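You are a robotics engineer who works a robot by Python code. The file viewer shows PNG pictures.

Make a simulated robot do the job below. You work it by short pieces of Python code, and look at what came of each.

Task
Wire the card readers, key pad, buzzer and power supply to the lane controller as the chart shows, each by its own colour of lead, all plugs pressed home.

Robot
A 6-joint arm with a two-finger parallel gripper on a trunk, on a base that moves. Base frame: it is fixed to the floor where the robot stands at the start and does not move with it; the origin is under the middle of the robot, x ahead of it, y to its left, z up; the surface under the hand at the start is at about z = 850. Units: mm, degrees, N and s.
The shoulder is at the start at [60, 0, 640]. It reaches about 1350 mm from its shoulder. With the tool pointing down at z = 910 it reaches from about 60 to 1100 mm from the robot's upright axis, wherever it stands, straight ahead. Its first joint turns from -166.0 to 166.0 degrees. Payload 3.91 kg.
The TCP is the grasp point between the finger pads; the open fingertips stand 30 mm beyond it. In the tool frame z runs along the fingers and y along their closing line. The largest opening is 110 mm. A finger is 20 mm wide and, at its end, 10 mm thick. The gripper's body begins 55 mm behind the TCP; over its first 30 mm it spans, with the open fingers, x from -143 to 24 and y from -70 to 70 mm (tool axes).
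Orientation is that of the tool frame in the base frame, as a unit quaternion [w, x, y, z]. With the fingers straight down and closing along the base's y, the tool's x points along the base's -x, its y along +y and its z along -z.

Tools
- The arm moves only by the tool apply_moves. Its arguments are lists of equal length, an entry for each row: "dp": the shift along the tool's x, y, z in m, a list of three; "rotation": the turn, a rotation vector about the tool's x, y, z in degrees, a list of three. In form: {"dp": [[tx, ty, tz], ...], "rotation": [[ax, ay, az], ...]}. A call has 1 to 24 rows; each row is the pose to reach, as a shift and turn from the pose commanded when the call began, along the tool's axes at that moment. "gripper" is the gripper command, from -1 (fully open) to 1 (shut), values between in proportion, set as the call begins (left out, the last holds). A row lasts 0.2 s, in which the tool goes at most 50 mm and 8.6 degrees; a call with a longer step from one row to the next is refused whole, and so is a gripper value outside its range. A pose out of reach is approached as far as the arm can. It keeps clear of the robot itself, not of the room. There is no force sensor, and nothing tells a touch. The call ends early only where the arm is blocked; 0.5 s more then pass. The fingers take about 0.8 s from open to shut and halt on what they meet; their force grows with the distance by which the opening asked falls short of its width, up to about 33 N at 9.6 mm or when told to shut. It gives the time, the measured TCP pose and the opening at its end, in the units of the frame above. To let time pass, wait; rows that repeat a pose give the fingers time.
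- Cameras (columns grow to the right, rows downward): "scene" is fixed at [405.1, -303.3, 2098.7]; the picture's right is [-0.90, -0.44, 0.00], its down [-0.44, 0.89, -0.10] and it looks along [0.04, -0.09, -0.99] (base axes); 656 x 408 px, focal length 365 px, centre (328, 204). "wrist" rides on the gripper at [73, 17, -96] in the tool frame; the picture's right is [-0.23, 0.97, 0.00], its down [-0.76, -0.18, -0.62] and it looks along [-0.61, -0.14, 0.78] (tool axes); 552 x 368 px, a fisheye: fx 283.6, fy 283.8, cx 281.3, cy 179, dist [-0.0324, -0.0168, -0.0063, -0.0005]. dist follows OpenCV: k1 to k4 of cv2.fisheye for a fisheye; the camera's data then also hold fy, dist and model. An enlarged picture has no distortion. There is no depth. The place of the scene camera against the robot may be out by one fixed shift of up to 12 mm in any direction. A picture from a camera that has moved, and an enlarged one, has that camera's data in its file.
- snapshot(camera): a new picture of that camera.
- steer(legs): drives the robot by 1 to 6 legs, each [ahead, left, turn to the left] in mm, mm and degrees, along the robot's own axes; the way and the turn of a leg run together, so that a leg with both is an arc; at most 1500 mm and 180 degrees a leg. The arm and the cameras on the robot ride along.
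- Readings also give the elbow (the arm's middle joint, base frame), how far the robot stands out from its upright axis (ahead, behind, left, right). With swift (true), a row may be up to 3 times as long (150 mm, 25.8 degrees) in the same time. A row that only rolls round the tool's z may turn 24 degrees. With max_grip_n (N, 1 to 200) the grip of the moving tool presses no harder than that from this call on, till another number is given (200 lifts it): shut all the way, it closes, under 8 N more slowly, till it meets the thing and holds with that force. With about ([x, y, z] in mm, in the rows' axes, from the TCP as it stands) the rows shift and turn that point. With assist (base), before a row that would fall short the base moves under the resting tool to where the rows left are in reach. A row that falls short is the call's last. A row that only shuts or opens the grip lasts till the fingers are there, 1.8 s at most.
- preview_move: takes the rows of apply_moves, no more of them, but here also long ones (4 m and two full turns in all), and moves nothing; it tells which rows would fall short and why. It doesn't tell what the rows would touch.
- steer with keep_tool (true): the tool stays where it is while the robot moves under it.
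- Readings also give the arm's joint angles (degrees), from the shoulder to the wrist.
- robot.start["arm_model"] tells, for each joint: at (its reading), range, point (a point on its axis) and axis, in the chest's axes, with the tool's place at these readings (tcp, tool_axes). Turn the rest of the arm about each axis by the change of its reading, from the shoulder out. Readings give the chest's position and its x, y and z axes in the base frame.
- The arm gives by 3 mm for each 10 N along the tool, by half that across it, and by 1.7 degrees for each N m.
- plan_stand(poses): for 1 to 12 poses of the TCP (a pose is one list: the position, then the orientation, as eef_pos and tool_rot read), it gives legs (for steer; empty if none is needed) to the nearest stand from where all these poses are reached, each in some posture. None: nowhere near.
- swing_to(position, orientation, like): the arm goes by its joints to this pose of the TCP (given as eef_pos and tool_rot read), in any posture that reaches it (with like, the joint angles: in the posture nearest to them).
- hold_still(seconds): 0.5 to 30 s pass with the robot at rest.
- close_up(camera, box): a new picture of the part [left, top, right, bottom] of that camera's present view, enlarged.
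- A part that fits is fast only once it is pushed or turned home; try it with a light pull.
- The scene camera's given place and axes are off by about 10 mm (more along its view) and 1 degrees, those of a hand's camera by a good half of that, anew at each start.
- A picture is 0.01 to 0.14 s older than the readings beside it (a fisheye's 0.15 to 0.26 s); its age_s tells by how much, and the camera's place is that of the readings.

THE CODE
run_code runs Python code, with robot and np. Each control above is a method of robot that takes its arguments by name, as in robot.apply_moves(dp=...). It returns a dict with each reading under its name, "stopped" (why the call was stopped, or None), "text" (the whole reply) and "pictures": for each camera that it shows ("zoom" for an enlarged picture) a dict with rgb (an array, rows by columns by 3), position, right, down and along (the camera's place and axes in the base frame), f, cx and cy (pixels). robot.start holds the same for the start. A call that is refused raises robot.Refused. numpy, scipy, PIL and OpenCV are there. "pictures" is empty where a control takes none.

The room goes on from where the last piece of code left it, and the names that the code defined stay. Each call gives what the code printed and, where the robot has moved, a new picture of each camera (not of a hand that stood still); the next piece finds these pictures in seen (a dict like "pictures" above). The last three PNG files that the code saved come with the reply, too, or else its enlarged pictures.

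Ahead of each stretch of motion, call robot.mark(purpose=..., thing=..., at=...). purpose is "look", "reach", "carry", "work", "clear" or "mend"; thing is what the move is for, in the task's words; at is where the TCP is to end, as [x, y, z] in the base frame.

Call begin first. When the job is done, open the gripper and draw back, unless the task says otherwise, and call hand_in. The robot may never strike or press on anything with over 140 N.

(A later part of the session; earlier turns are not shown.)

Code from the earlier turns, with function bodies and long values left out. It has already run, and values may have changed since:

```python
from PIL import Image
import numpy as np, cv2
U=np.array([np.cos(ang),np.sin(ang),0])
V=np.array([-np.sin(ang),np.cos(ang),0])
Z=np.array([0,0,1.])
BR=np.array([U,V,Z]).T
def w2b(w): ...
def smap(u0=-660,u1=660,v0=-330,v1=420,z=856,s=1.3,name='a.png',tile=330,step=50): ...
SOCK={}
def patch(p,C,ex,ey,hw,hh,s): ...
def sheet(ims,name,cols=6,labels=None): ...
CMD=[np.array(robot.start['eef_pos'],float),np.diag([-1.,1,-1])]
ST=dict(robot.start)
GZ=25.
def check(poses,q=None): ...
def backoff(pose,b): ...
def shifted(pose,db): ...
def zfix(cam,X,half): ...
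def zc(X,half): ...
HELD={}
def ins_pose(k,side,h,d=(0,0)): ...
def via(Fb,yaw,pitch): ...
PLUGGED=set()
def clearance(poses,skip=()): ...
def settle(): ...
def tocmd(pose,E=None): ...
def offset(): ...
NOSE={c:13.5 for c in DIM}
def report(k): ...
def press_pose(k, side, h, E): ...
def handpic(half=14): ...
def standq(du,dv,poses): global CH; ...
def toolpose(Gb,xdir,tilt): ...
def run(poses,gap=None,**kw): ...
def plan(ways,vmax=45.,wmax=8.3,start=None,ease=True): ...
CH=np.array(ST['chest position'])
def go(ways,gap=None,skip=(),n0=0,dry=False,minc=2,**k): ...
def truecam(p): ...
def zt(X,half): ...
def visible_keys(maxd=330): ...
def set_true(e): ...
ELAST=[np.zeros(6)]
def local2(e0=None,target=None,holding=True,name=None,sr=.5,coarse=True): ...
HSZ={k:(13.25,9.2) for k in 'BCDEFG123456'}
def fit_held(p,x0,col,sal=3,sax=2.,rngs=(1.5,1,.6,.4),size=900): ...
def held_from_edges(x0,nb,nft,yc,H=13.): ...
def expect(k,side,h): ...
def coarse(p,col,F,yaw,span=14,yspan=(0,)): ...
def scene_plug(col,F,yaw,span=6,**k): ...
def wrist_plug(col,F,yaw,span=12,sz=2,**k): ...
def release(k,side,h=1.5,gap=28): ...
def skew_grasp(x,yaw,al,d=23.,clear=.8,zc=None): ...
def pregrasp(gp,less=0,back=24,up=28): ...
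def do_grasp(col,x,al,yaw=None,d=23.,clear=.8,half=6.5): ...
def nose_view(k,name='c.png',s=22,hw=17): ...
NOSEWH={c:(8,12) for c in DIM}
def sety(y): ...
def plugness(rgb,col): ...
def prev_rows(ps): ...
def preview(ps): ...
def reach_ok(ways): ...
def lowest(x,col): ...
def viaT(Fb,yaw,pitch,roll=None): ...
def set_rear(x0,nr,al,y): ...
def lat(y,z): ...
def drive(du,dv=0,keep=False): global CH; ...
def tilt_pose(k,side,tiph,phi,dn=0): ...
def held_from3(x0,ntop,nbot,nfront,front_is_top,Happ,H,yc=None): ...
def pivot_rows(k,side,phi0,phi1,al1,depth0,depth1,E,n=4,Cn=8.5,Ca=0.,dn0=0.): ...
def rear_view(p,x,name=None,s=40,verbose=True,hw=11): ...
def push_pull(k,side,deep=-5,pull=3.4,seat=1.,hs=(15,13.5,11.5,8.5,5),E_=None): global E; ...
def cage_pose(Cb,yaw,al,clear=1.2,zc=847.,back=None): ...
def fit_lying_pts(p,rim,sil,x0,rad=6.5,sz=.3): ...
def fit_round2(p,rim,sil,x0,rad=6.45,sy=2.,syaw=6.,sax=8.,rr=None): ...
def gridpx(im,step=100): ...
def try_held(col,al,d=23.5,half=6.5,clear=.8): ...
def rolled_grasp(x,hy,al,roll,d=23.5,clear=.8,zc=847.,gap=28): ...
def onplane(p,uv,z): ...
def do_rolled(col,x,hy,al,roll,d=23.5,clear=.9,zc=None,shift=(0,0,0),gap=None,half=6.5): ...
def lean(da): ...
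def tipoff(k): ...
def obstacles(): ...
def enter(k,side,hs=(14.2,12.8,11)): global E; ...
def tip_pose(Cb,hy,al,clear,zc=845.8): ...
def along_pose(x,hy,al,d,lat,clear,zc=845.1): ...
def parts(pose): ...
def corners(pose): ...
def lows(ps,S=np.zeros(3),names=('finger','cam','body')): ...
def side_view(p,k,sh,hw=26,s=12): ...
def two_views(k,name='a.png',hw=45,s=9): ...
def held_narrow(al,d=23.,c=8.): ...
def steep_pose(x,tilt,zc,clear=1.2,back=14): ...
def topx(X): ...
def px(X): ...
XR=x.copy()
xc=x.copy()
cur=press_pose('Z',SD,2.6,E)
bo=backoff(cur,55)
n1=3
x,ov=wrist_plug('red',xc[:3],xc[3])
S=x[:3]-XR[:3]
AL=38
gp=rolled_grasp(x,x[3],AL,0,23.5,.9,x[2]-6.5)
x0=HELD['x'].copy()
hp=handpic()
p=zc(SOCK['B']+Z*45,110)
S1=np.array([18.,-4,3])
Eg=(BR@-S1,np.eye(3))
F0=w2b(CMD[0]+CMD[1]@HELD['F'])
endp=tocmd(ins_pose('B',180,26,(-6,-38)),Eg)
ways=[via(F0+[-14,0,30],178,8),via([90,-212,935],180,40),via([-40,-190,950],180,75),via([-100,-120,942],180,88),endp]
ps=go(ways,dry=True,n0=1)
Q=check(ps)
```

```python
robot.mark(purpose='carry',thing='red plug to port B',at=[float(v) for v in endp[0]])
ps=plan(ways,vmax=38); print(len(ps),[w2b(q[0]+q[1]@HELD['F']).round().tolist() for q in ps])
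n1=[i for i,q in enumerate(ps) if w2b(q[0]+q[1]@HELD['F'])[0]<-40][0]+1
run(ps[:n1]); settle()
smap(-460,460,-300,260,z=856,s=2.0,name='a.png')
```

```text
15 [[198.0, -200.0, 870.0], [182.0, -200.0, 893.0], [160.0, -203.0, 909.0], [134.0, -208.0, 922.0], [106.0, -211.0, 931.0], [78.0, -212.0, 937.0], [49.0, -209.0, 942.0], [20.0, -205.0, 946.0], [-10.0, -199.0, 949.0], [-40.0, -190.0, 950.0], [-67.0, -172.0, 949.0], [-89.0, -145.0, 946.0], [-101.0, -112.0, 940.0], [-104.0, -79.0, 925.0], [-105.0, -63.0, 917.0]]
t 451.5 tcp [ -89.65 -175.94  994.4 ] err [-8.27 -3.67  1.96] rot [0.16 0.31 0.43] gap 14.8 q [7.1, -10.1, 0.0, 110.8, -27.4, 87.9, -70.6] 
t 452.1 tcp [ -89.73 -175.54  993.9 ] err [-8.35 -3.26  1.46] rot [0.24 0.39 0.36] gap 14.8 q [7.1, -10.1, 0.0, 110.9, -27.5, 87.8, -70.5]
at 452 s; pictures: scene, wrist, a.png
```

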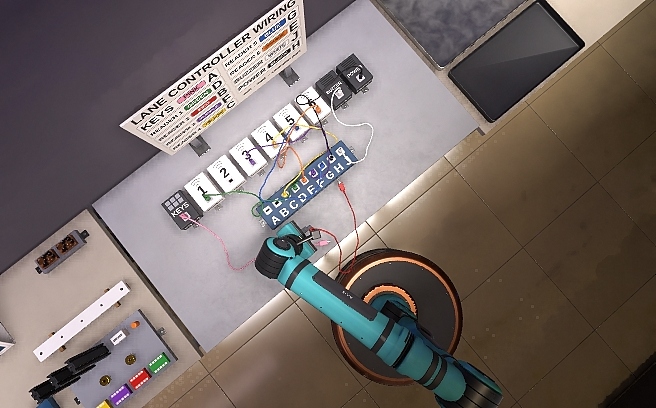

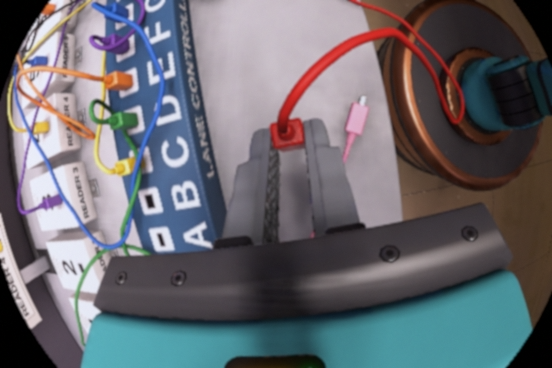

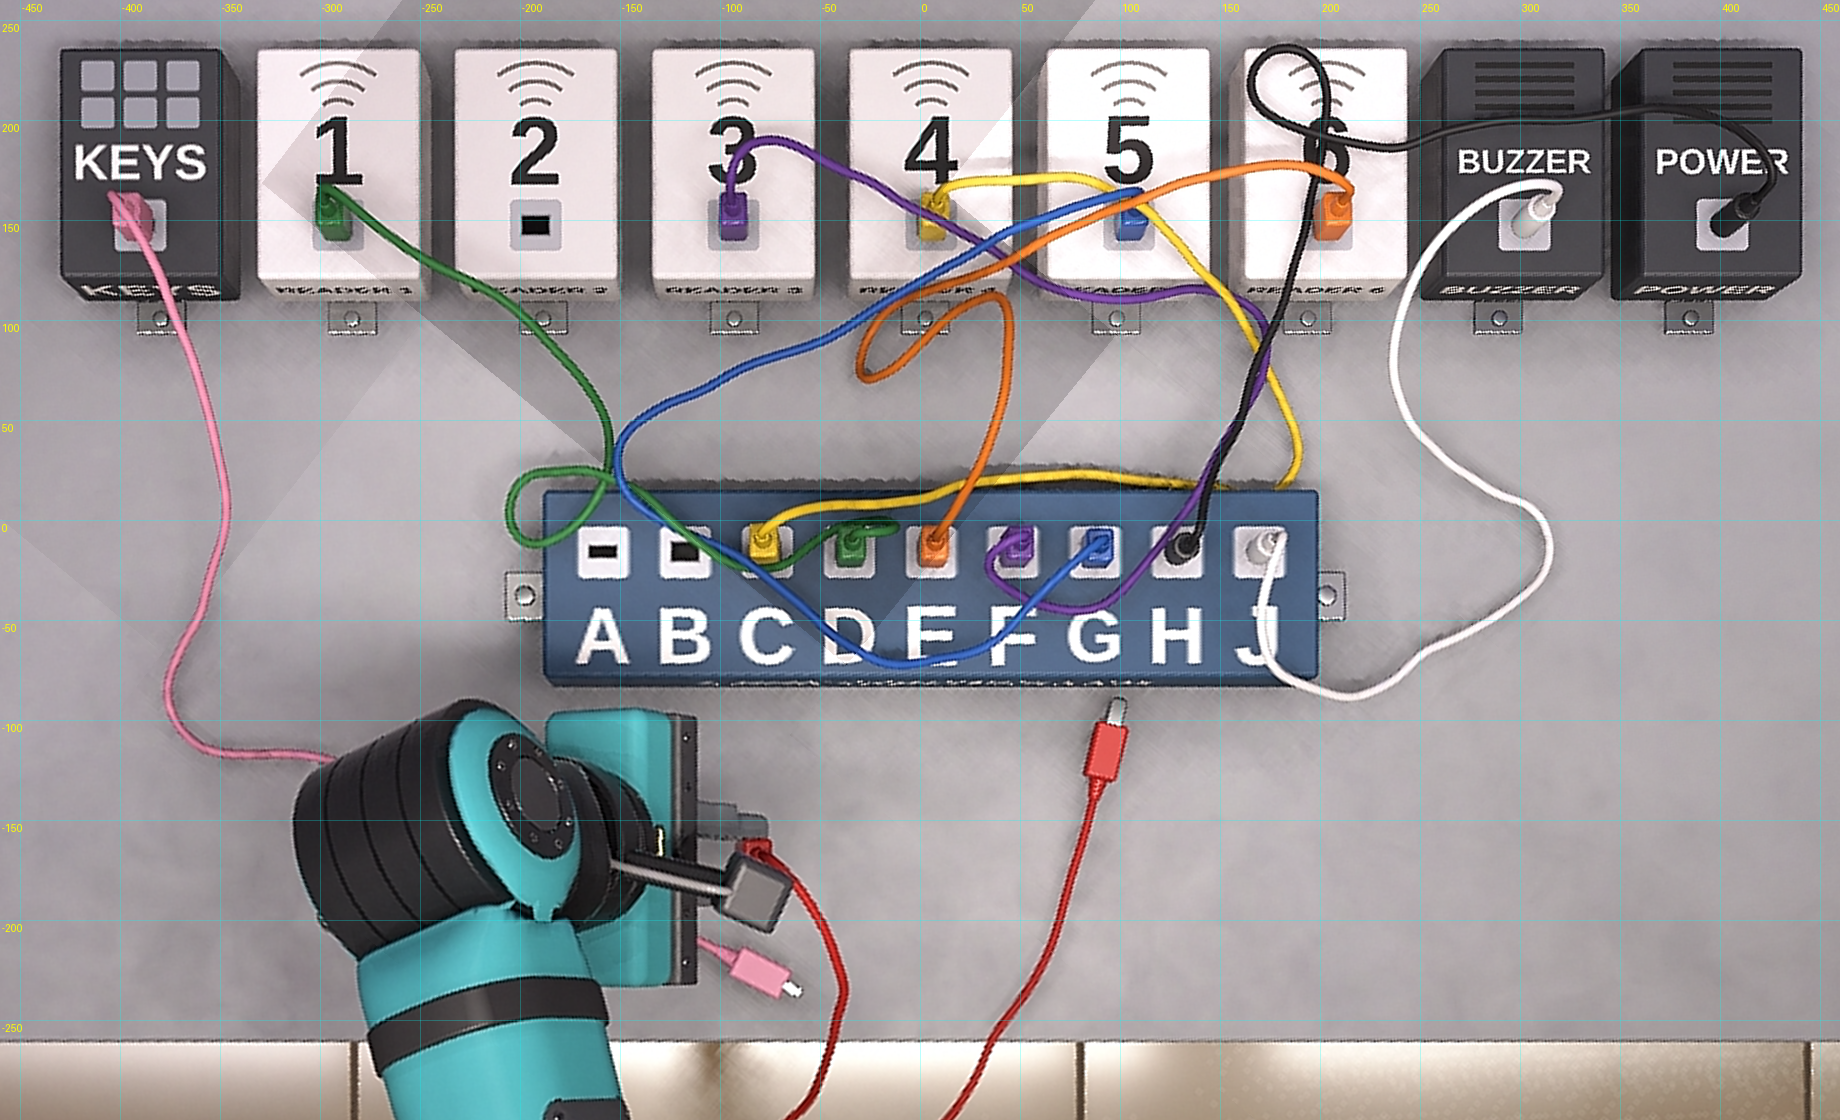

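```python
e=local2(np.r_[Eg[0],0,0,0],target='B',name='a.png')
p=zfix('scene',SOCK['B']+Z*10,80); q=zt(SOCK['B']+Z*15,75)
ims=[]
for h in (5,15,25,35):
    ims.append(patch(p,SOCK['B']+Z*h,U,V,55,55,4).copy())
for h in (5,15,25,35):
    ims.append(patch(q,SOCK['B']+Z*h,U,V,55,55,4).copy())
for im in ims: cv2.rectangle(im,(int((55-6.5)*4),int((55-8)*4)),(int((55+6.5)*4),int((55+8)*4)),(0,255,0),1)
sheet(ims,'b.png',4)
print(w2b(p['position']),w2b(q['position']))
```

```text
true-cmd [-18.54  -0.27   0.23] rot [0.33 0.38 0.25] holes ['B'] edges {'A': (26, 0.06), 'B': (48, 0.08), 'C': (14, 0.02), 'D': (20, 0.05), 'E': (20, 0.09), 'F': (16, 0.04), 'G': (17, 0.02)} sd [0.22 0.21 0.43]
[ -80.06 -221.35 2121.07] [ -81.15 -185.88 1114.86]
at 452 s; pictures: a.png, b.png
```

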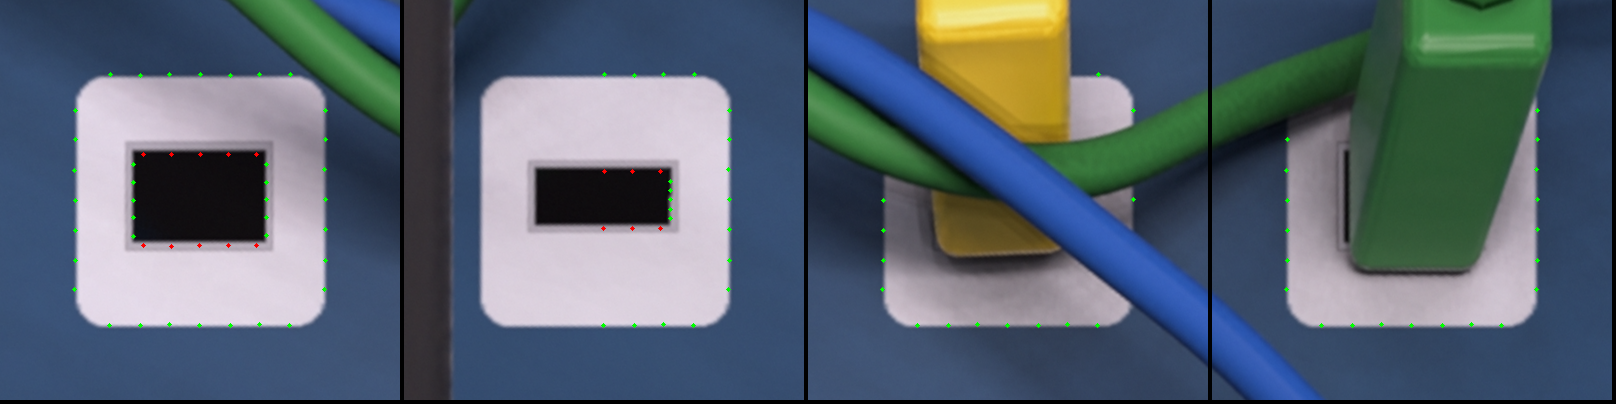

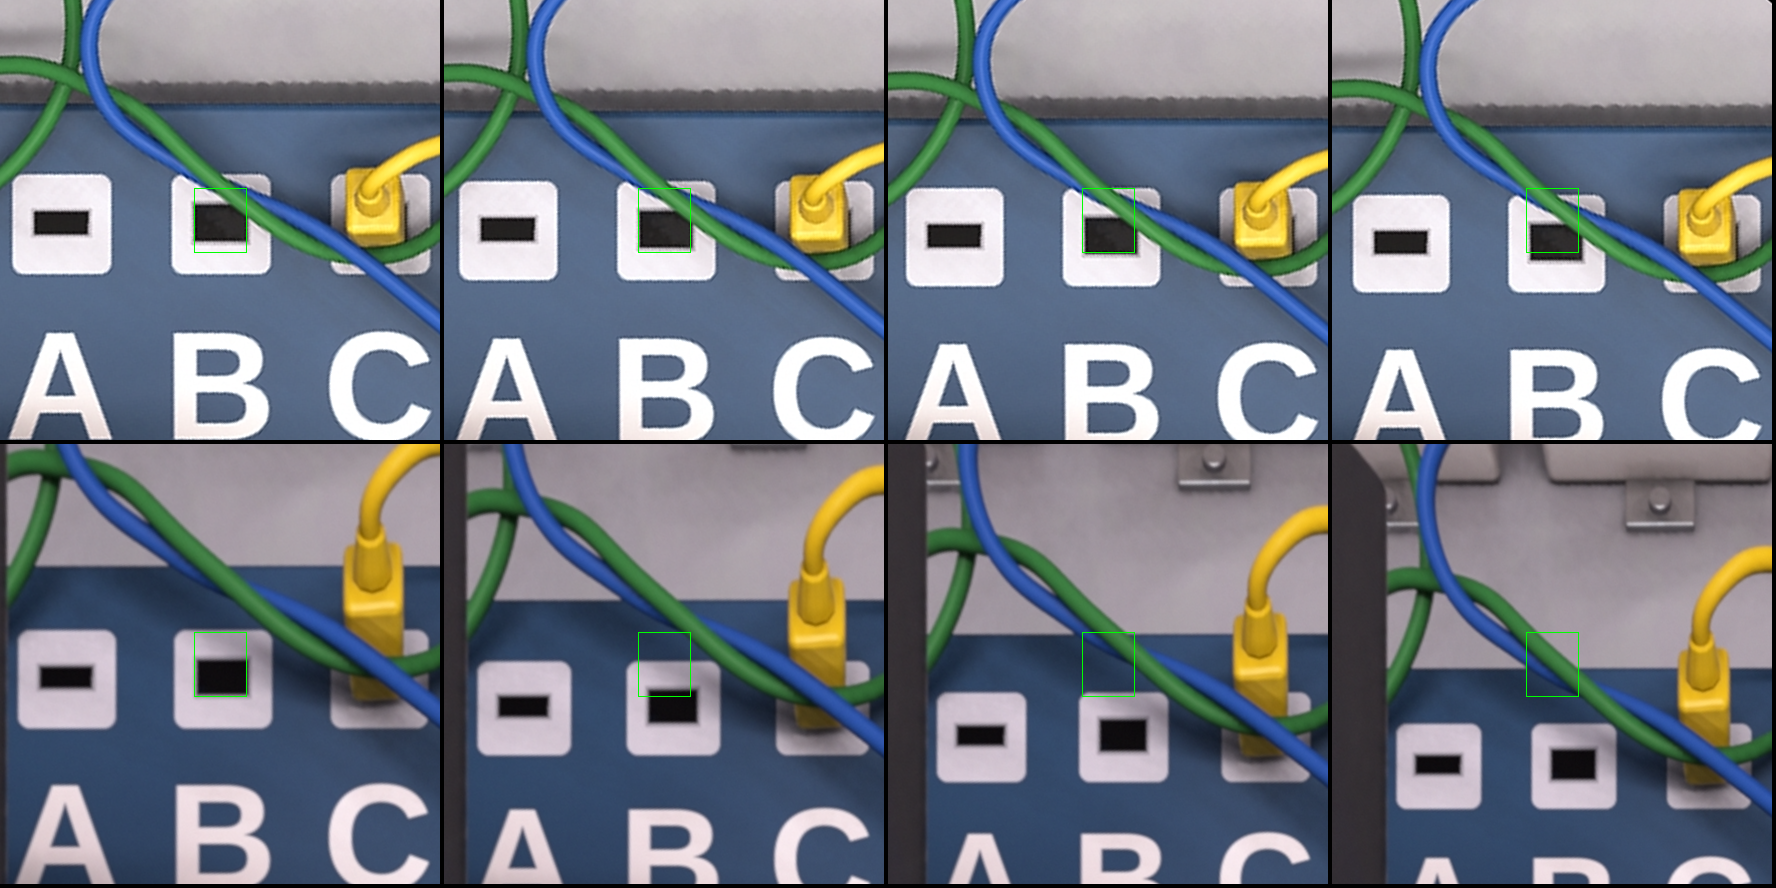

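```python
Eg=(BR@np.array([-18.,1.5,-1]),np.eye(3))
endp=tocmd(ins_pose('B',180,24,(-8,-36)),Eg)
go([via([-96,-125,944],180,87),via([-106,-82,928],180,90),endp],vmax=36); settle()
e=local2(np.r_[Eg[0],0,0,0],target='B',name='a.png')
x0=HELD['x'].copy(); hp=handpic(); rear_view(hp,x0,'b.png'); report('B'); print(NOSE,NOSEWH,HSZ['B'])
smap(-300,300,-400,100,z=856,s=2.0,name='c.png')
```

```text
qmin [  4.  -8.   0. 103. -36.  88. -69.   0.] qmax [  7.   4.   0. 110. -30.  90. -65.   0.] maxstep [2. 4. 0. 2. 3. 1. 2. 0.]
clear [(20.2, ('finger', 'plugC'), 4)]
rows 5
t 454.2 tcp [-138.07  -61.87  954.3 ] err [-10.44  -2.98   0.74] rot [-0.04  0.42  0.49] gap 14.8 q [3.4, 3.3, 0.0, 103.1, -35.3, 88.4, -64.5] 
t 454.7 tcp [-136.76  -61.62  956.1 ] err [-9.13 -2.73  2.54] rot [-0.04  0.42  0.49] gap 14.8 q [3.5, 3.3, 0.0, 103.1, -35.3, 88.4, -64.6] 
true-cmd [-19.99   2.66  -2.48] rot [0.48 0.39 0.48] holes ['B'] edges {'B': (20, 0.03), 'C': (12, 0.09), 'D': (13, 0.06), 'E': (13, 0.04), '2': (10, 0.23), '3': (23, 0.03), '4': (17, 0.12)} sd [0.06 0.06 0.18]
n edges at y -5.5 -3 : 8.64(5) 6.49(5) 6.01(2) -6.76(8)
n edges at y 3 5.2 : 9.21(5) 6.49(5) 4.66(5) -6.71(28) -8.89(23)
y edges at n -5 -3 : -8.14(6) 6.56(6) 8.39(25) 8.69(35)
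y edges at n 2 5 : -9.29(5) -8.71(5) -7.89(12) -7.66(9) -6.74(3) 6.19(3) 6.89(5) 7.31(6) 7.44(6) 7.79(3) 8.19(12)
F-sock [-10.14 -34.61  22.49] tip-sock [-10.23 -34.5    8.99] tilt [-0.39  0.48] n -179.5
{'red': 13.5, 'orange': 13.5, 'yellow': 13.5, 'green': 13.5, 'blue': 13.5, 'purple': 13.5, 'pink': 13.5, 'white': 13.5, 'black': 13.5} {'red': (8, 12), 'orange': (8, 12), 'yellow': (8, 12), 'green': (8, 12), 'blue': (8, 12), 'purple': (8, 12), 'pink': (4.5, 12), 'white': (3.5, 3.5), 'black': (5.5, 5.5)} (13.25, 9.2)
at 455 s; pictures: scene, wrist, a.png, b.png, c.png
```

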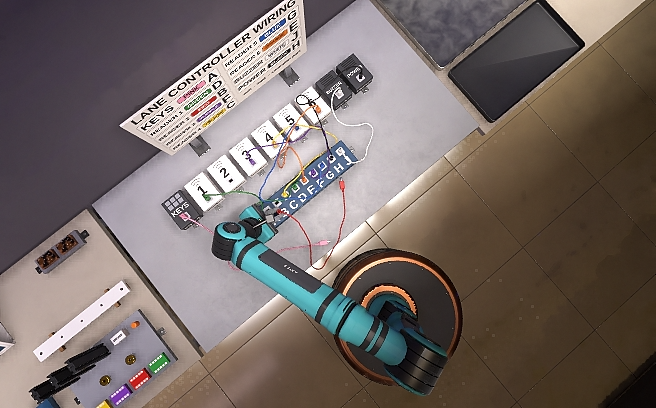

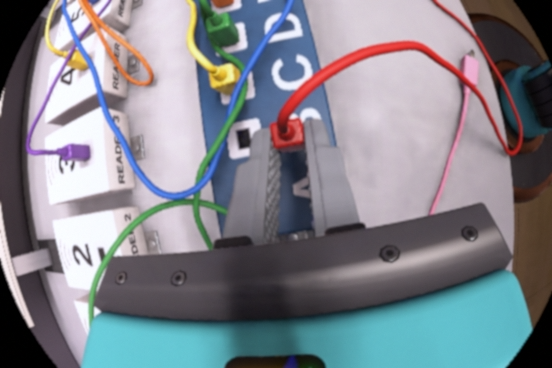

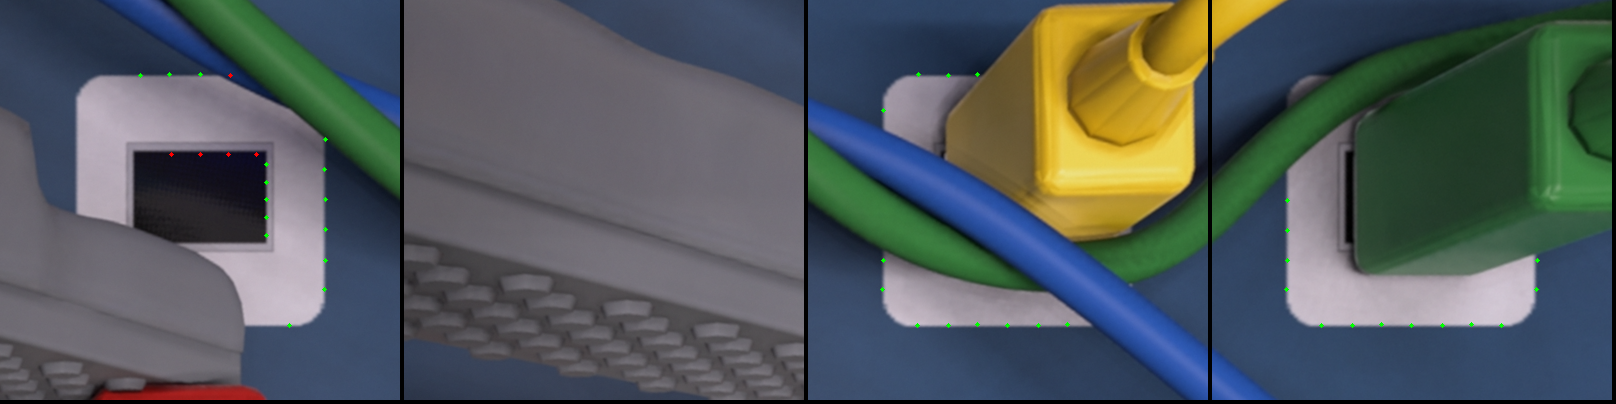

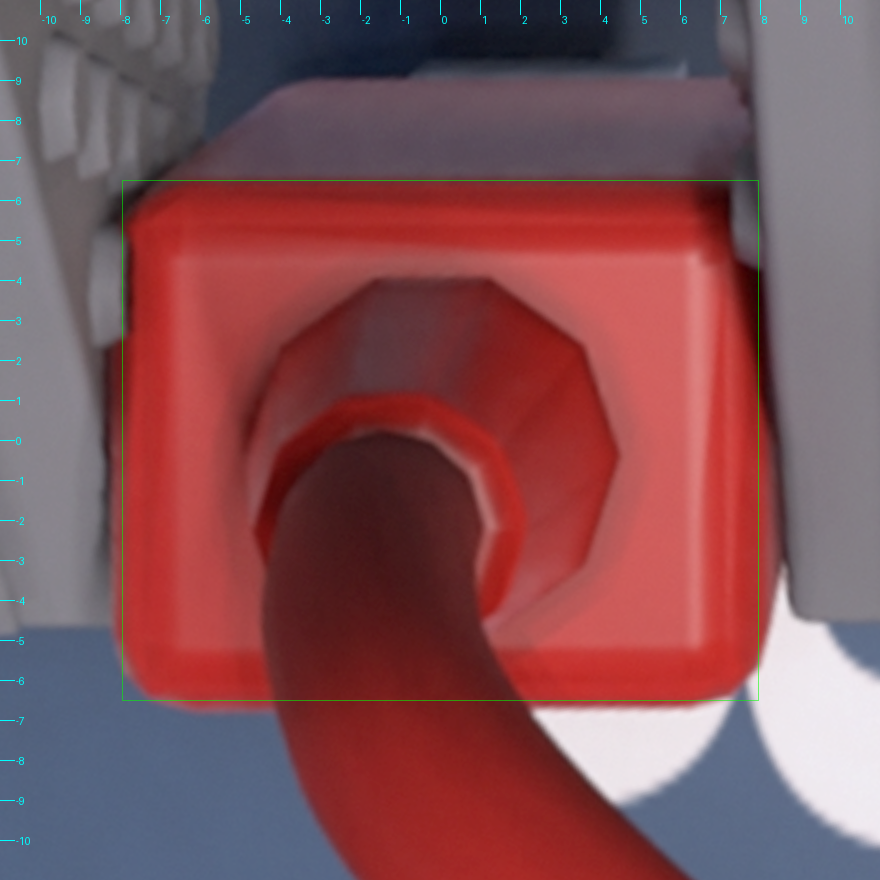

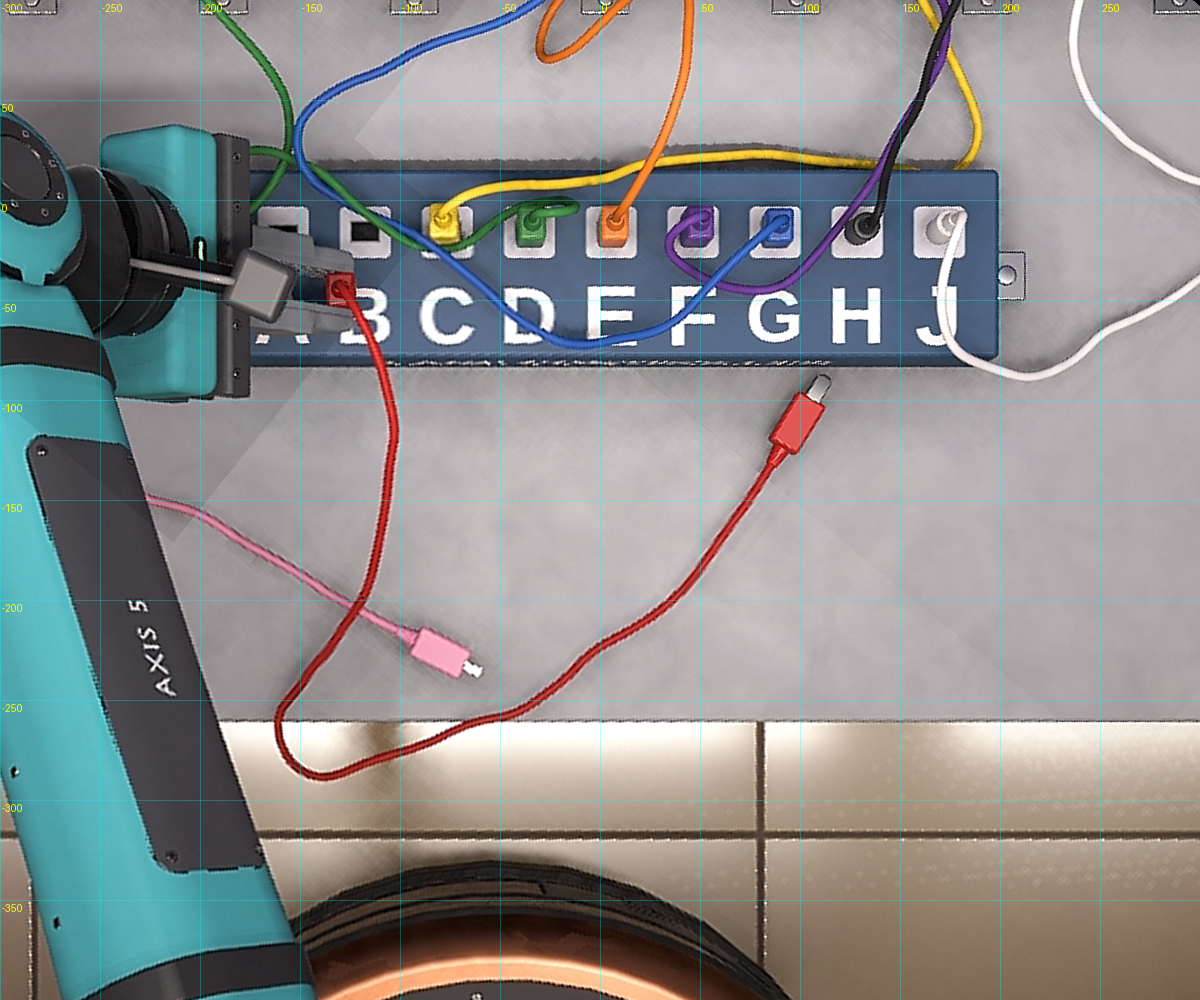

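```python
held_from_edges(x0,-6.72,9.05,0.0); set_true(ELAST[0]); report('B')
E=offset()
endp=tocmd(ins_pose('B',180,17,(0,.4)),E)
robot.mark(purpose='work',thing='red plug into port B',at=[float(v) for v in tocmd(ins_pose('B',180,0),E)[0]])
ways=[tocmd(ins_pose('B',180,17.5,(-6,-20)),E),endp]
ps=go(ways,dry=True,vmax=11); 
for q in ps[-1:]: parts((q[0]+E[0],q[1]))
run(ps); settle()
local2(target='B',name='a.png'); report('B'); nose_view('B'); x0=HELD['x'].copy(); hp=handpic(); rear_view(hp,x0,'b.png')
```

```text
rear n -0.22 front n -0.01 alpha 38.67 F [-8.88 -0.55 45.07]
F-sock [-10.13 -34.61  22.49] tip-sock [-10.34 -34.5    8.99] tilt [-0.85  0.47] n -179.5
qmin [  5.   4.   0. 100. -37.  88. -66.   0.] qmax [  6.   7.   0. 103. -36.  89. -65.   0.] maxstep [1. 1. 0. 1. 1. 0. 0. 0.]
clear [(7.7, ('finger', 'plugC'), 4)]
rows 5
    finger [-181.  -43.  915.] [-111.    2.  994.] low at [-127.    1.  915.]
    body [-227.  -90.  972.] [-154.   51. 1046.] low at [-191.   50.  972.]
    bulge [-306.  -53.  891.] [-253.   14.  962.] low at [-292.  -20.  891.]
    cam [-157.  -54. 1070.] [-128.  -23. 1095.] low at [-133.  -51. 1070.]
    wrist [-336.  -71. 1017.] [-183.   34. 1172.] low at [-264.  -19. 1017.]
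t 456.2 tcp [-128.26  -26.94  949.1 ] err [-10.15  -3.58   1.34] rot [0.06 0.22 0.42] gap 14.8 q [5.2, 6.6, 0.0, 100.0, -36.3, 88.4, -65.5] 
t 456.7 tcp [-128.26  -26.94  949.2 ] err [-10.15  -3.58   1.44] rot [0.06 0.22 0.42] gap 14.8 q [5.1, 6.6, 0.0, 100.0, -36.4, 88.4, -65.5] 
true-cmd [-19.79   3.33  -2.05] rot [0.45 0.13 0.27] holes [] edges {'A': (19, 0.07), 'B': (4, 0.15), 'C': (5, 0.02), 'D': (12, 0.1), 'E': (10, 0.14), '3': (22, 0.02), '4': (18, 0.06)} sd [0.09 0.07 0.16]
F-sock [ 0.3   1.04 17.45] tip-sock [0.36 1.03 3.95] tilt [ 0.26 -0.03] n 179.8
n edges at y -5.5 -3 : 8.79(2) 6.74(5) 6.24(2) -6.54(8) -8.96(6)
n edges at y 3 5.2 : 9.79(19) 9.26(6) 6.71(5) 4.89(4) -5.01(3) -6.56(11) -8.06(5)
y edges at n -5 -3 : -10.86(2) -8.14(6) 6.21(4) 6.56(6) 7.34(2) 8.36(8) 8.86(5)
y edges at n 2 5 : -9.21(5) -8.69(5) -7.91(12) -7.66(9) -6.66(2) 6.21(4) 6.89(6) 7.46(7) 8.21(12)
at 457 s; pictures: scene, wrist, a.png, c.png, b.png
```

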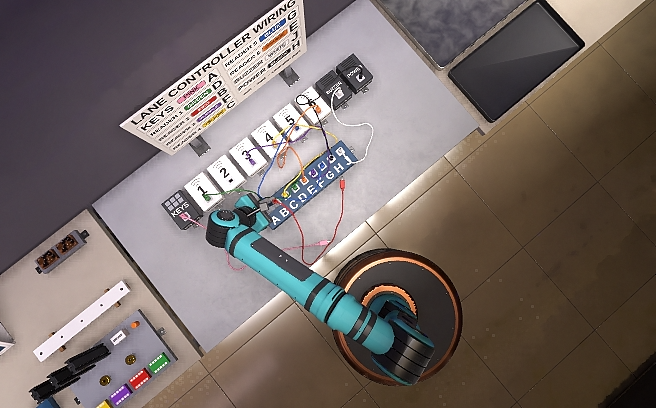

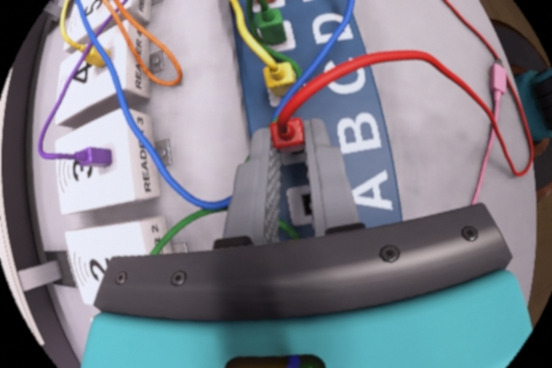

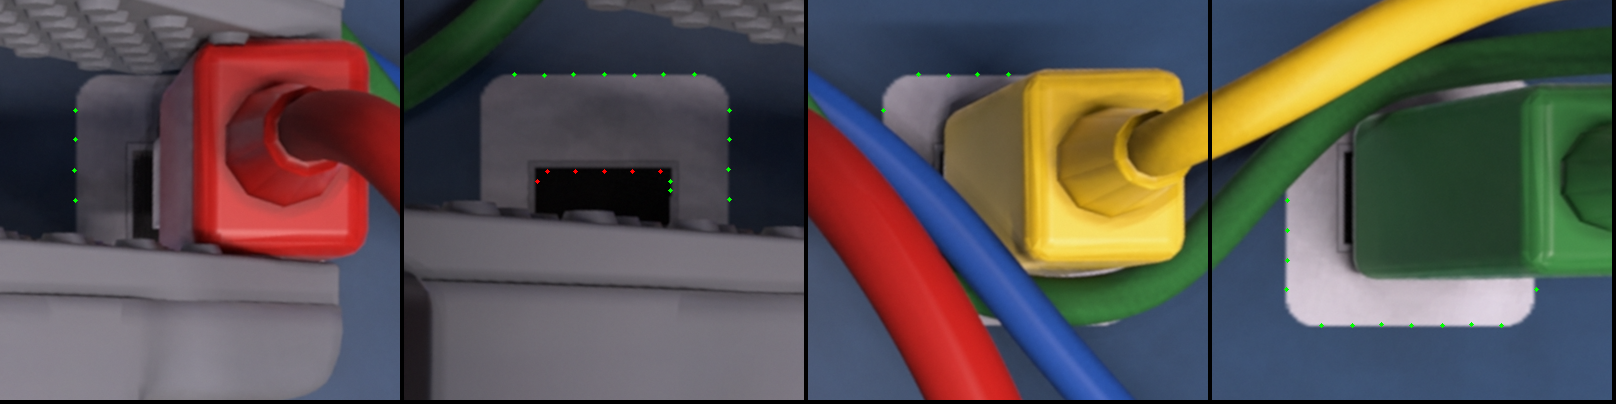

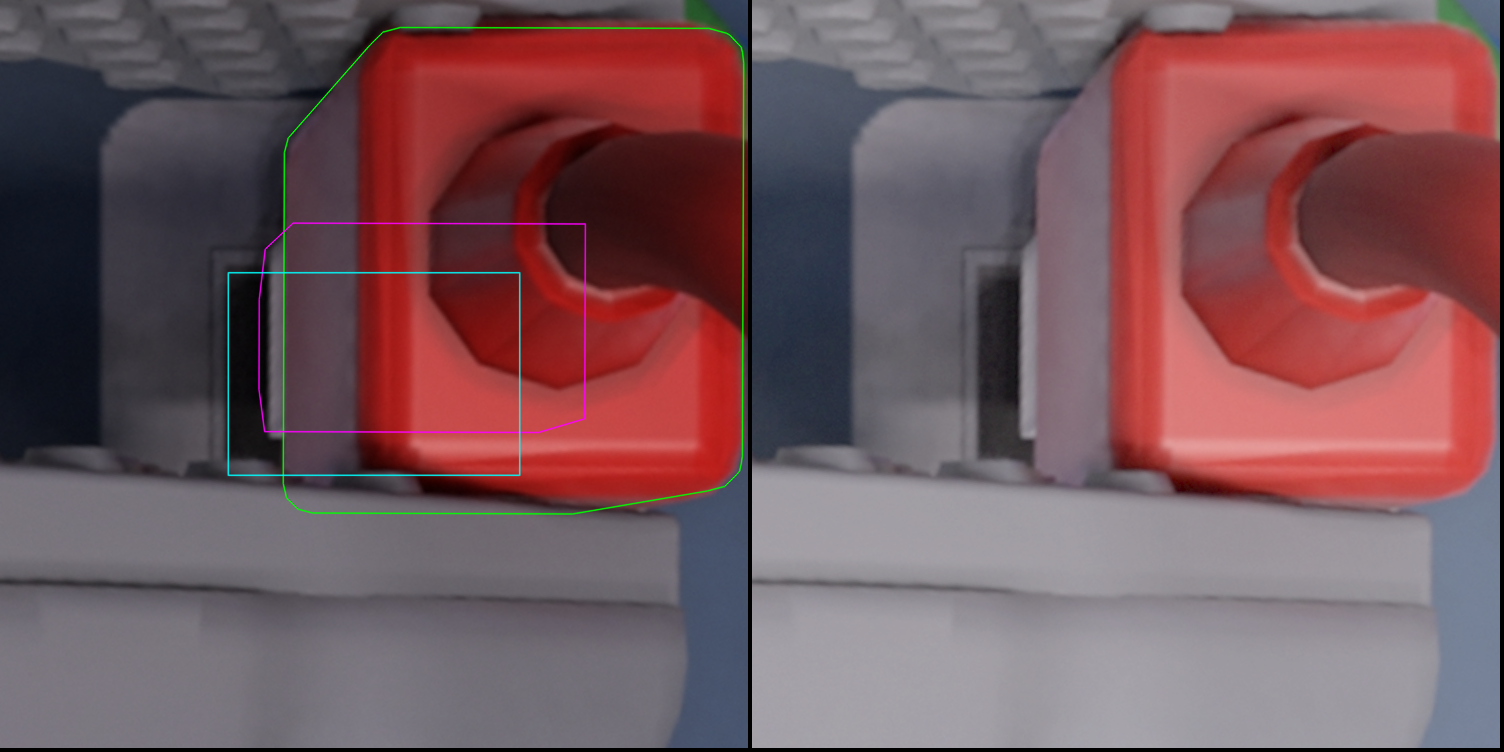

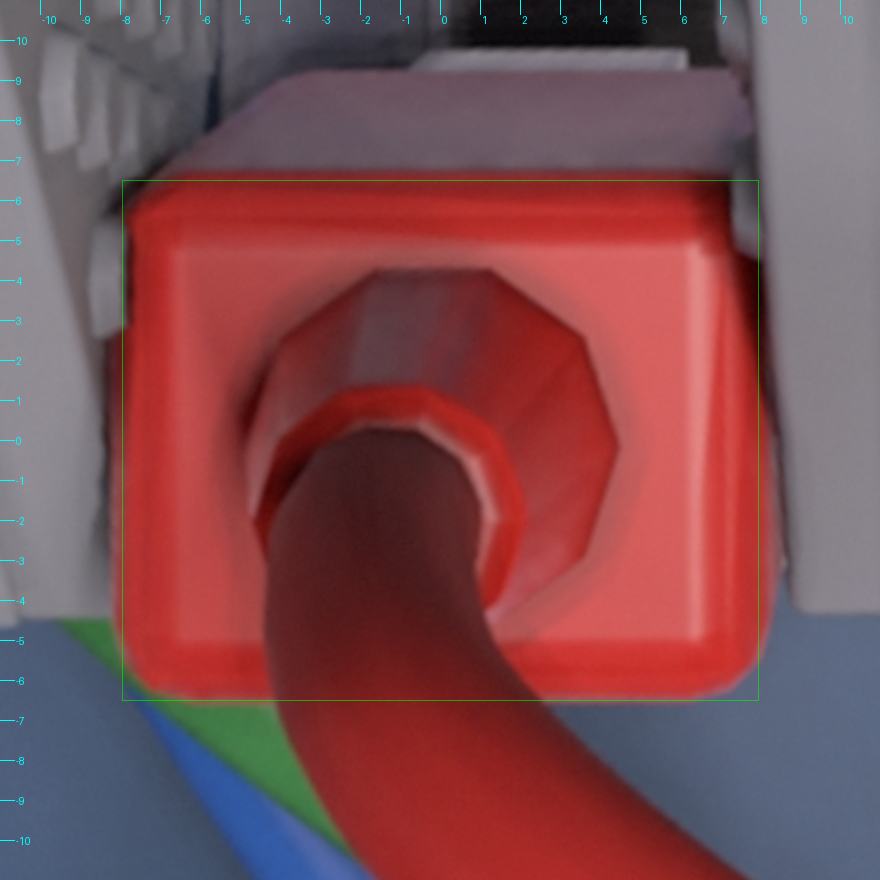

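```python
sety(HELD['x'][1]+.45); report('B')
dz=enter('B',180,hs=(15,13,11)); nose_view('B')
```

```text
F-sock [ 0.29  0.59 17.45] tip-sock [0.36 0.58 3.95] tilt [ 0.26 -0.03] n 179.8
t 457.6 tcp [-126.9   -26.55  941.7 ] err [-8.68 -2.5   0.3 ] rot [0.29 0.36 0.25] gap 14.8 q [5.3, 6.6, 0.0, 100.6, -36.1, 87.6, -65.1] 
t 458.1 tcp [-126.99  -26.59  941.6 ] err [-8.77 -2.54  0.2 ] rot [0.29 0.36 0.25] gap 14.8 q [5.3, 6.6, 0.0, 100.6, -36.1, 87.6, -65.1] 
true-cmd [-19.12   3.74  -1.82] rot [0.68 0.17 0.06] holes [] edges {'A': (19, 0.04), 'B': (4, 0.07), 'C': (5, 0.02), 'D': (12, 0.11), 'E': (9, 0.12), '3': (22, 0.02), '4': (18, 0.07)} sd [0.07 0.05 0.17]
F-sock [ 0.65  0.47 11.22] tip-sock [ 0.64  0.52 -2.28] tilt [-0.04  0.23] n 179.8
held back by -1.24
at 458 s; pictures: scene, wrist, c.png
```

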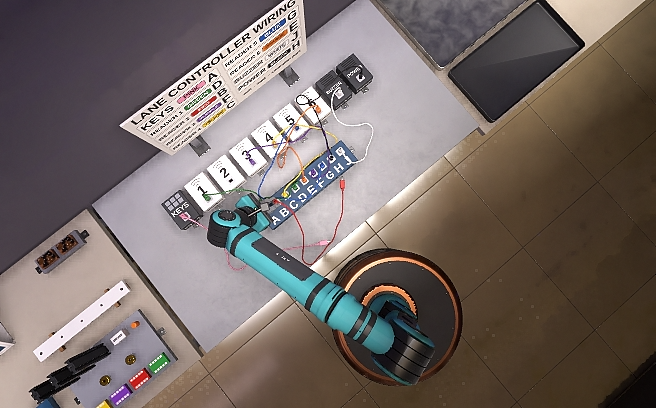

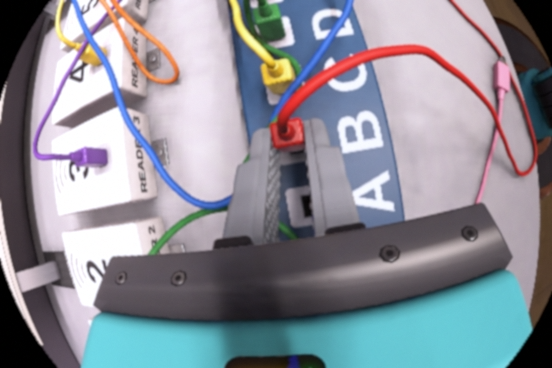

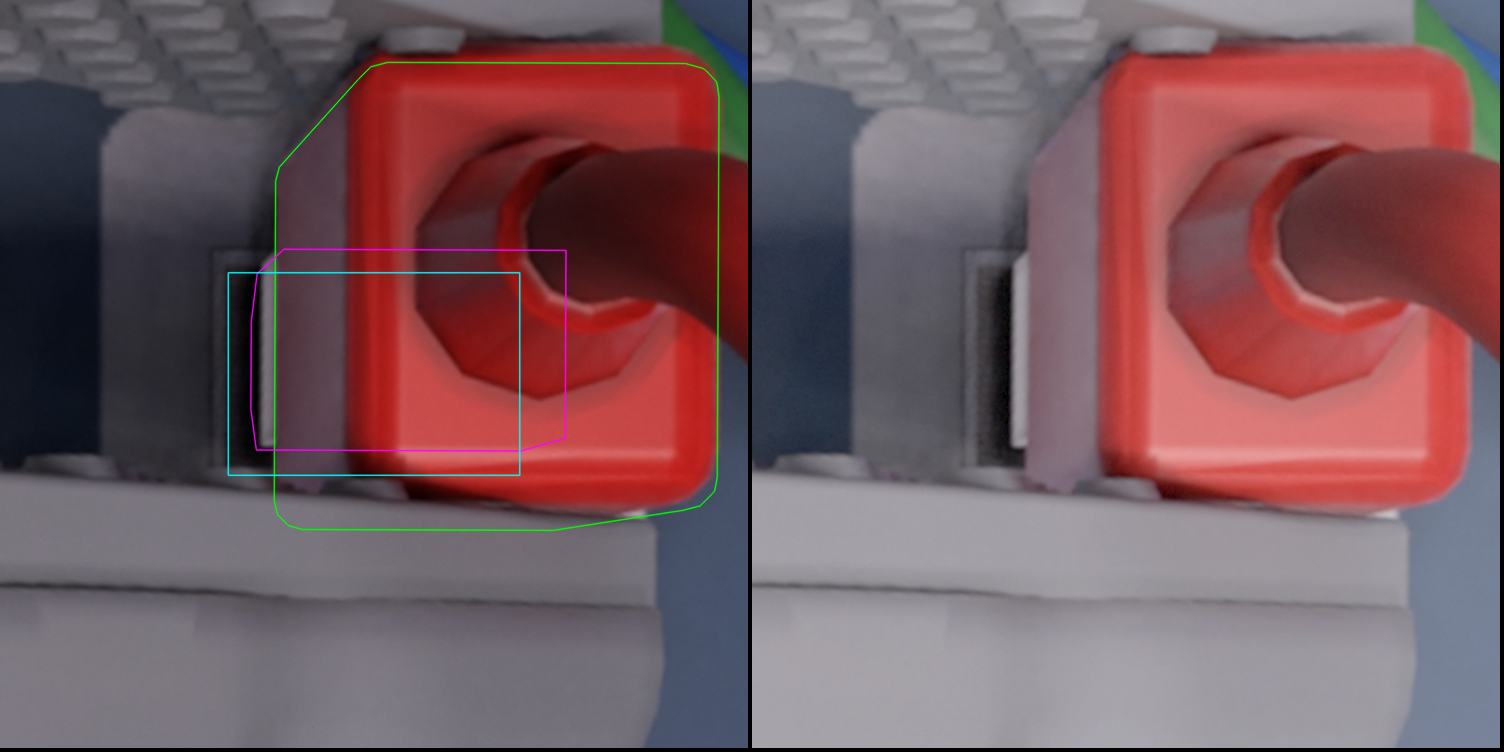

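```python
h=push_pull('B',180,deep=-5,pull=3.7,hs=(10.8,9,6)); nose_view('B'); x0=HELD['x'].copy(); hp=handpic(); rear_view(hp,x0,'b.png')
```

```text
t 460.1 tcp [-128.34  -26.75  930.6 ] err [-9.44 -2.32 -3.26] rot [-0.26  0.68  0.3 ] gap 14.8 q [5.3, 6.9, 0.0, 101.4, -35.8, 86.8, -65.2] 
t 460.6 tcp [-128.84  -26.87  930.9 ] err [-9.94 -2.43 -2.96] rot [-0.08  0.82  0.46] gap 14.8 q [5.3, 6.7, 0.0, 101.4, -35.7, 86.6, -65.3] 
true-cmd [-19.26   3.07  -6.51] rot [2.19 0.14 0.58] holes ['A'] edges {'A': (18, 0.12), 'B': (3, 0.0), 'C': (6, 0.02), 'D': (12, 0.08), '3': (10, 0.2), '4': (2, 0.69)} sd [0.13 0.08 0.37]
F-sock [-0.13 -0.06 -0.97] tip-sock [ -0.12   0.3  -14.47] tilt [0.02 1.51] n -179.5
seat height -0.97, pull stretch 4.67 mm
n edges at y -5.5 -3 : 9.36(2) 6.74(5) 6.24(2) -8.86(4) -10.89(4)
n edges at y 3 5.2 : 10.16(3) 9.96(2) 9.51(3) 9.29(8) 6.74(5) 4.89(4) -4.99(3) -6.46(9) -6.61(8) -9.71(5)
y edges at n -5 -3 : -8.56(5) 6.11(5) 6.89(2) 7.91(13) 8.29(8)
y edges at n 2 5 : -9.71(4) -9.16(4) -8.34(11) -8.11(8) 6.41(5) 6.91(6) 7.84(6)
at 461 s; pictures: scene, wrist, c.png, b.png
```

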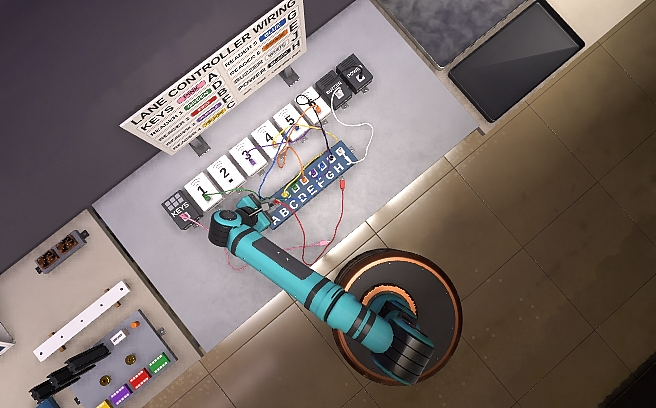

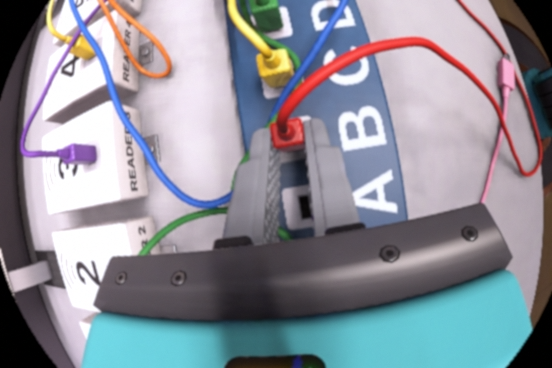

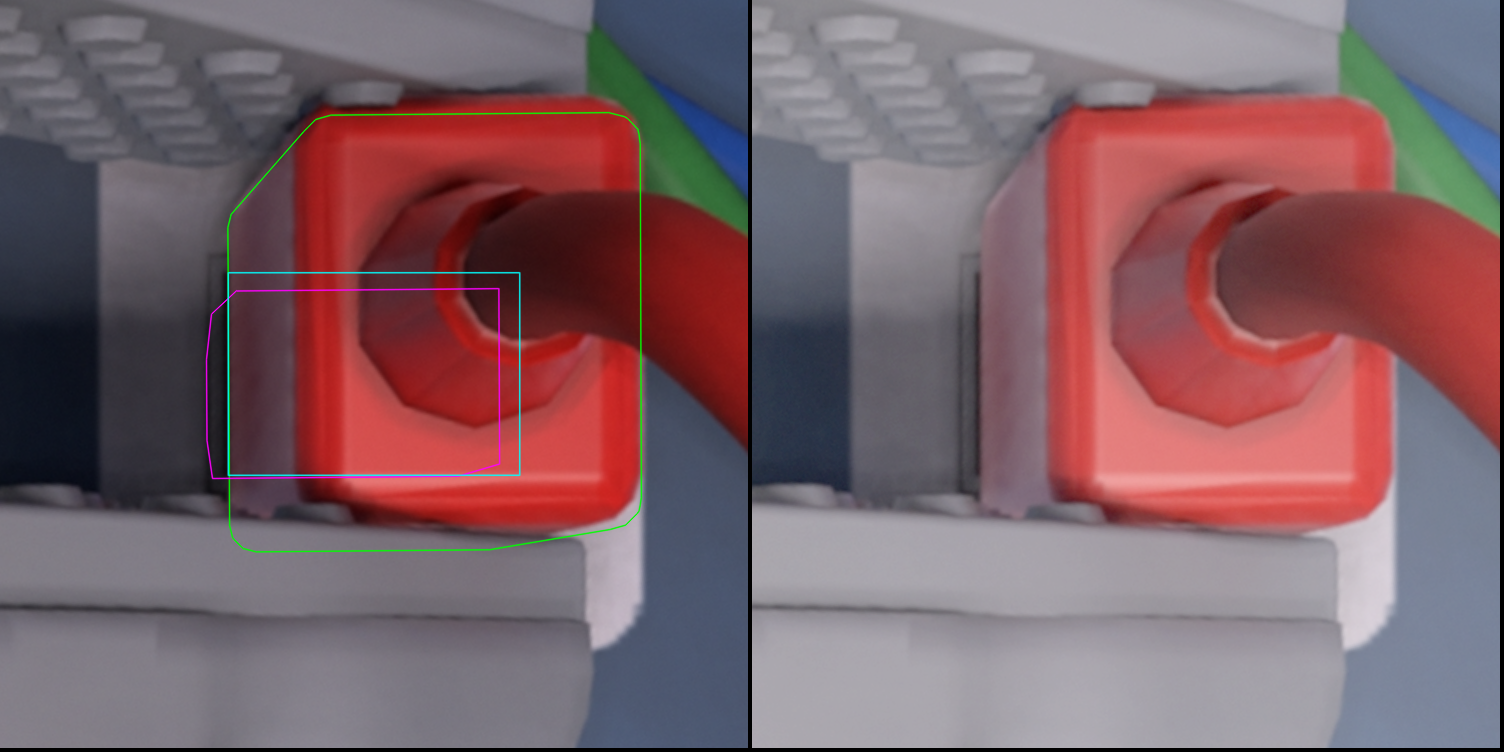

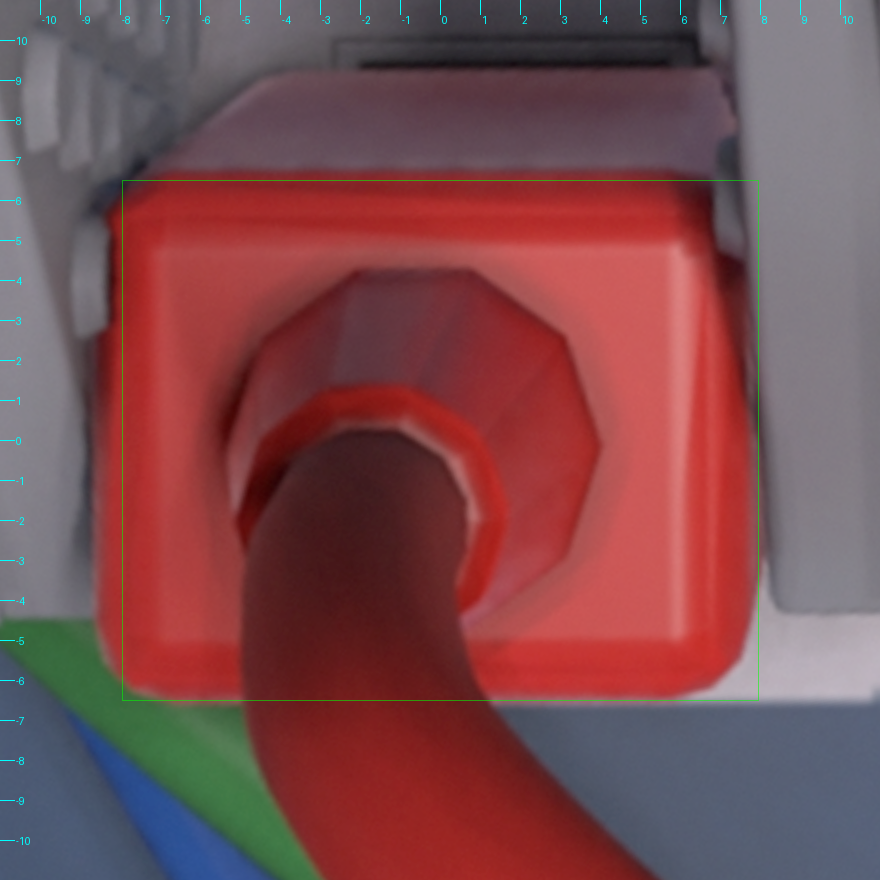

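```python
PLUGGED.add('B')
smap(-300,300,-400,100,z=856,s=2.0,name='c.png')
x,ov=scene_plug('red',(105,-100),58,span=10); print(x); sheet(ov,'b.png')
XR=x.copy()
S=np.array([11.,-1,2.5]); AL=34.5
xc=x.copy(); xc[:3]+=S
gp=rolled_grasp(xc,x[3],AL,0,23.5,.9,xc[2]-6.5); pg=pregrasp(gp)
cur=press_pose('B',180,.8,E)
bo=backoff(cur,55); print(w2b(bo[0]+bo[1][:,2]*GZ))
ways=[bo,toolpose([-115,-50,1015],-15,-22),toolpose([-20,-110,1025],-55,8),toolpose([55,-150,965],-100,38),pg]
ps=go(ways,dry=True,start=cur); Q=check(ps); print(Q.round(0)[::2]); lows(ps[::2],S)
CH0=CH.copy(); standq(0,0,{'gp':gp}); parts(shifted(gp,-S)); clearance([shifted(gp,-S)])
```

```text
coarse 0.81 [109.  -98.  852.5] 53
red [109.36 -99.09 852.5   52.79  -0.05  -1.31  28.    15.9   13.  ] [82] 75 0.1 sd [0.08 0.08 0.05 0.33 0.46 0.38]
[109.36 -99.09 852.5   52.79  -0.05  -1.31  28.    15.9   13.  ]
[-137.72  -24.14  954.33]
qmin [  4. -23.   0.  91. -65.  27. -66.   0.] qmax [ 37.   8.   0. 135.  10.  96.  82.   0.] maxstep [ 3.  2.  0.  4. 23.  7. 27.  0.]
clear [(-4.5, ('finger', 'plugB'), 0), (24.4, ('finger', 'plugC'), 0)]
rows 22
qmin [  4. -23.   0.  91. -65.  27. -66.   0.] qmax [ 37.   8.   0. 135.  10.  96.  82.   0.] maxstep [ 3.  2.  0.  4. 23.  7. 27.  0.]
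[[  5.   8.   0.  99. -36.  89. -65.   0.]
 [  6.   6.   0.  92. -29.  95. -65.   0.]
 [ 11.   3.   0.  91. -18.  95. -60.   0.]
 [ 17.  -0.   0.  93.  -9.  92. -54.   0.]
 [ 24.  -4.   0.  97.  -1.  87. -47.   0.]
 [ 30.  -8.   0. 101.   6.  81. -40.   0.]
 [ 34. -13.   0. 107.   9.  70. -32.   0.]
 [ 36. -18.   0. 115.   9.  58. -23.   0.]
 [ 37. -22.   0. 122.   5.  44.  -8.   0.]
 [ 34. -23.   0. 128. -13.  31.  19.   0.]
 [ 29. -21.   0. 134. -55.  28.  69.   0.]]
0 finger [-135   -1  914] cam [-140  -53 1069] body [-199   47  971]
1 finger [-145  -10  981] cam [-137  -64 1135] body [-197   44 1045]
2 finger [-136  -71 1005] cam [ -97  -93 1153] body [-191 -105 1080]
3 finger [-112  -87 1012] cam [ -57 -132 1149] body [-161 -116 1092]
4 finger [ -82 -102 1016] cam [ -22 -172 1140] body [-126 -128 1101]
5 finger [ -42 -130 1016] cam [  23 -202 1126] body [ -67 -179 1098]
6 finger [ -22 -142 1006] cam [  30 -242 1099] body [ -54 -196 1082]
7 finger [  -4 -150  985] cam [  25 -273 1060] body [ -46 -206 1054]
8 finger [  16 -151  960] cam [  14 -288 1013] body [ -39 -206 1020]
9 finger [  79 -158  927] cam [   1 -281  960] body [ 100 -240  977]
10 finger [  58 -128  886] cam [ -26 -273  896] body [ -24 -165  925]
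0 0 gp:108/-26/-91
    finger [  35. -187.  847.] [120. -95. 912.] low at [ 113. -131.  847.]
    body [ -35. -258.  884.] [ 120. -116.  954.] low at [ 104. -222.  884.]
    bulge [  40. -175.  990.] [ 132.  -83. 1039.] low at [ 128. -129.  990.]
    cam [ -32. -249.  851.] [   2. -213.  880.] low at [ -15. -245.  851.]
    wrist [ -86. -336.  906.] [  61. -183. 1057.] low at [  -1. -245.  906.]
clear [(1.3, ('finger', 'table'), 0), (5.2, ('cam', 'table'), 0), (19.5, ('finger', 'ctrl'), 0)]
at 461 s; pictures: scene, wrist, c.png, b.png
```

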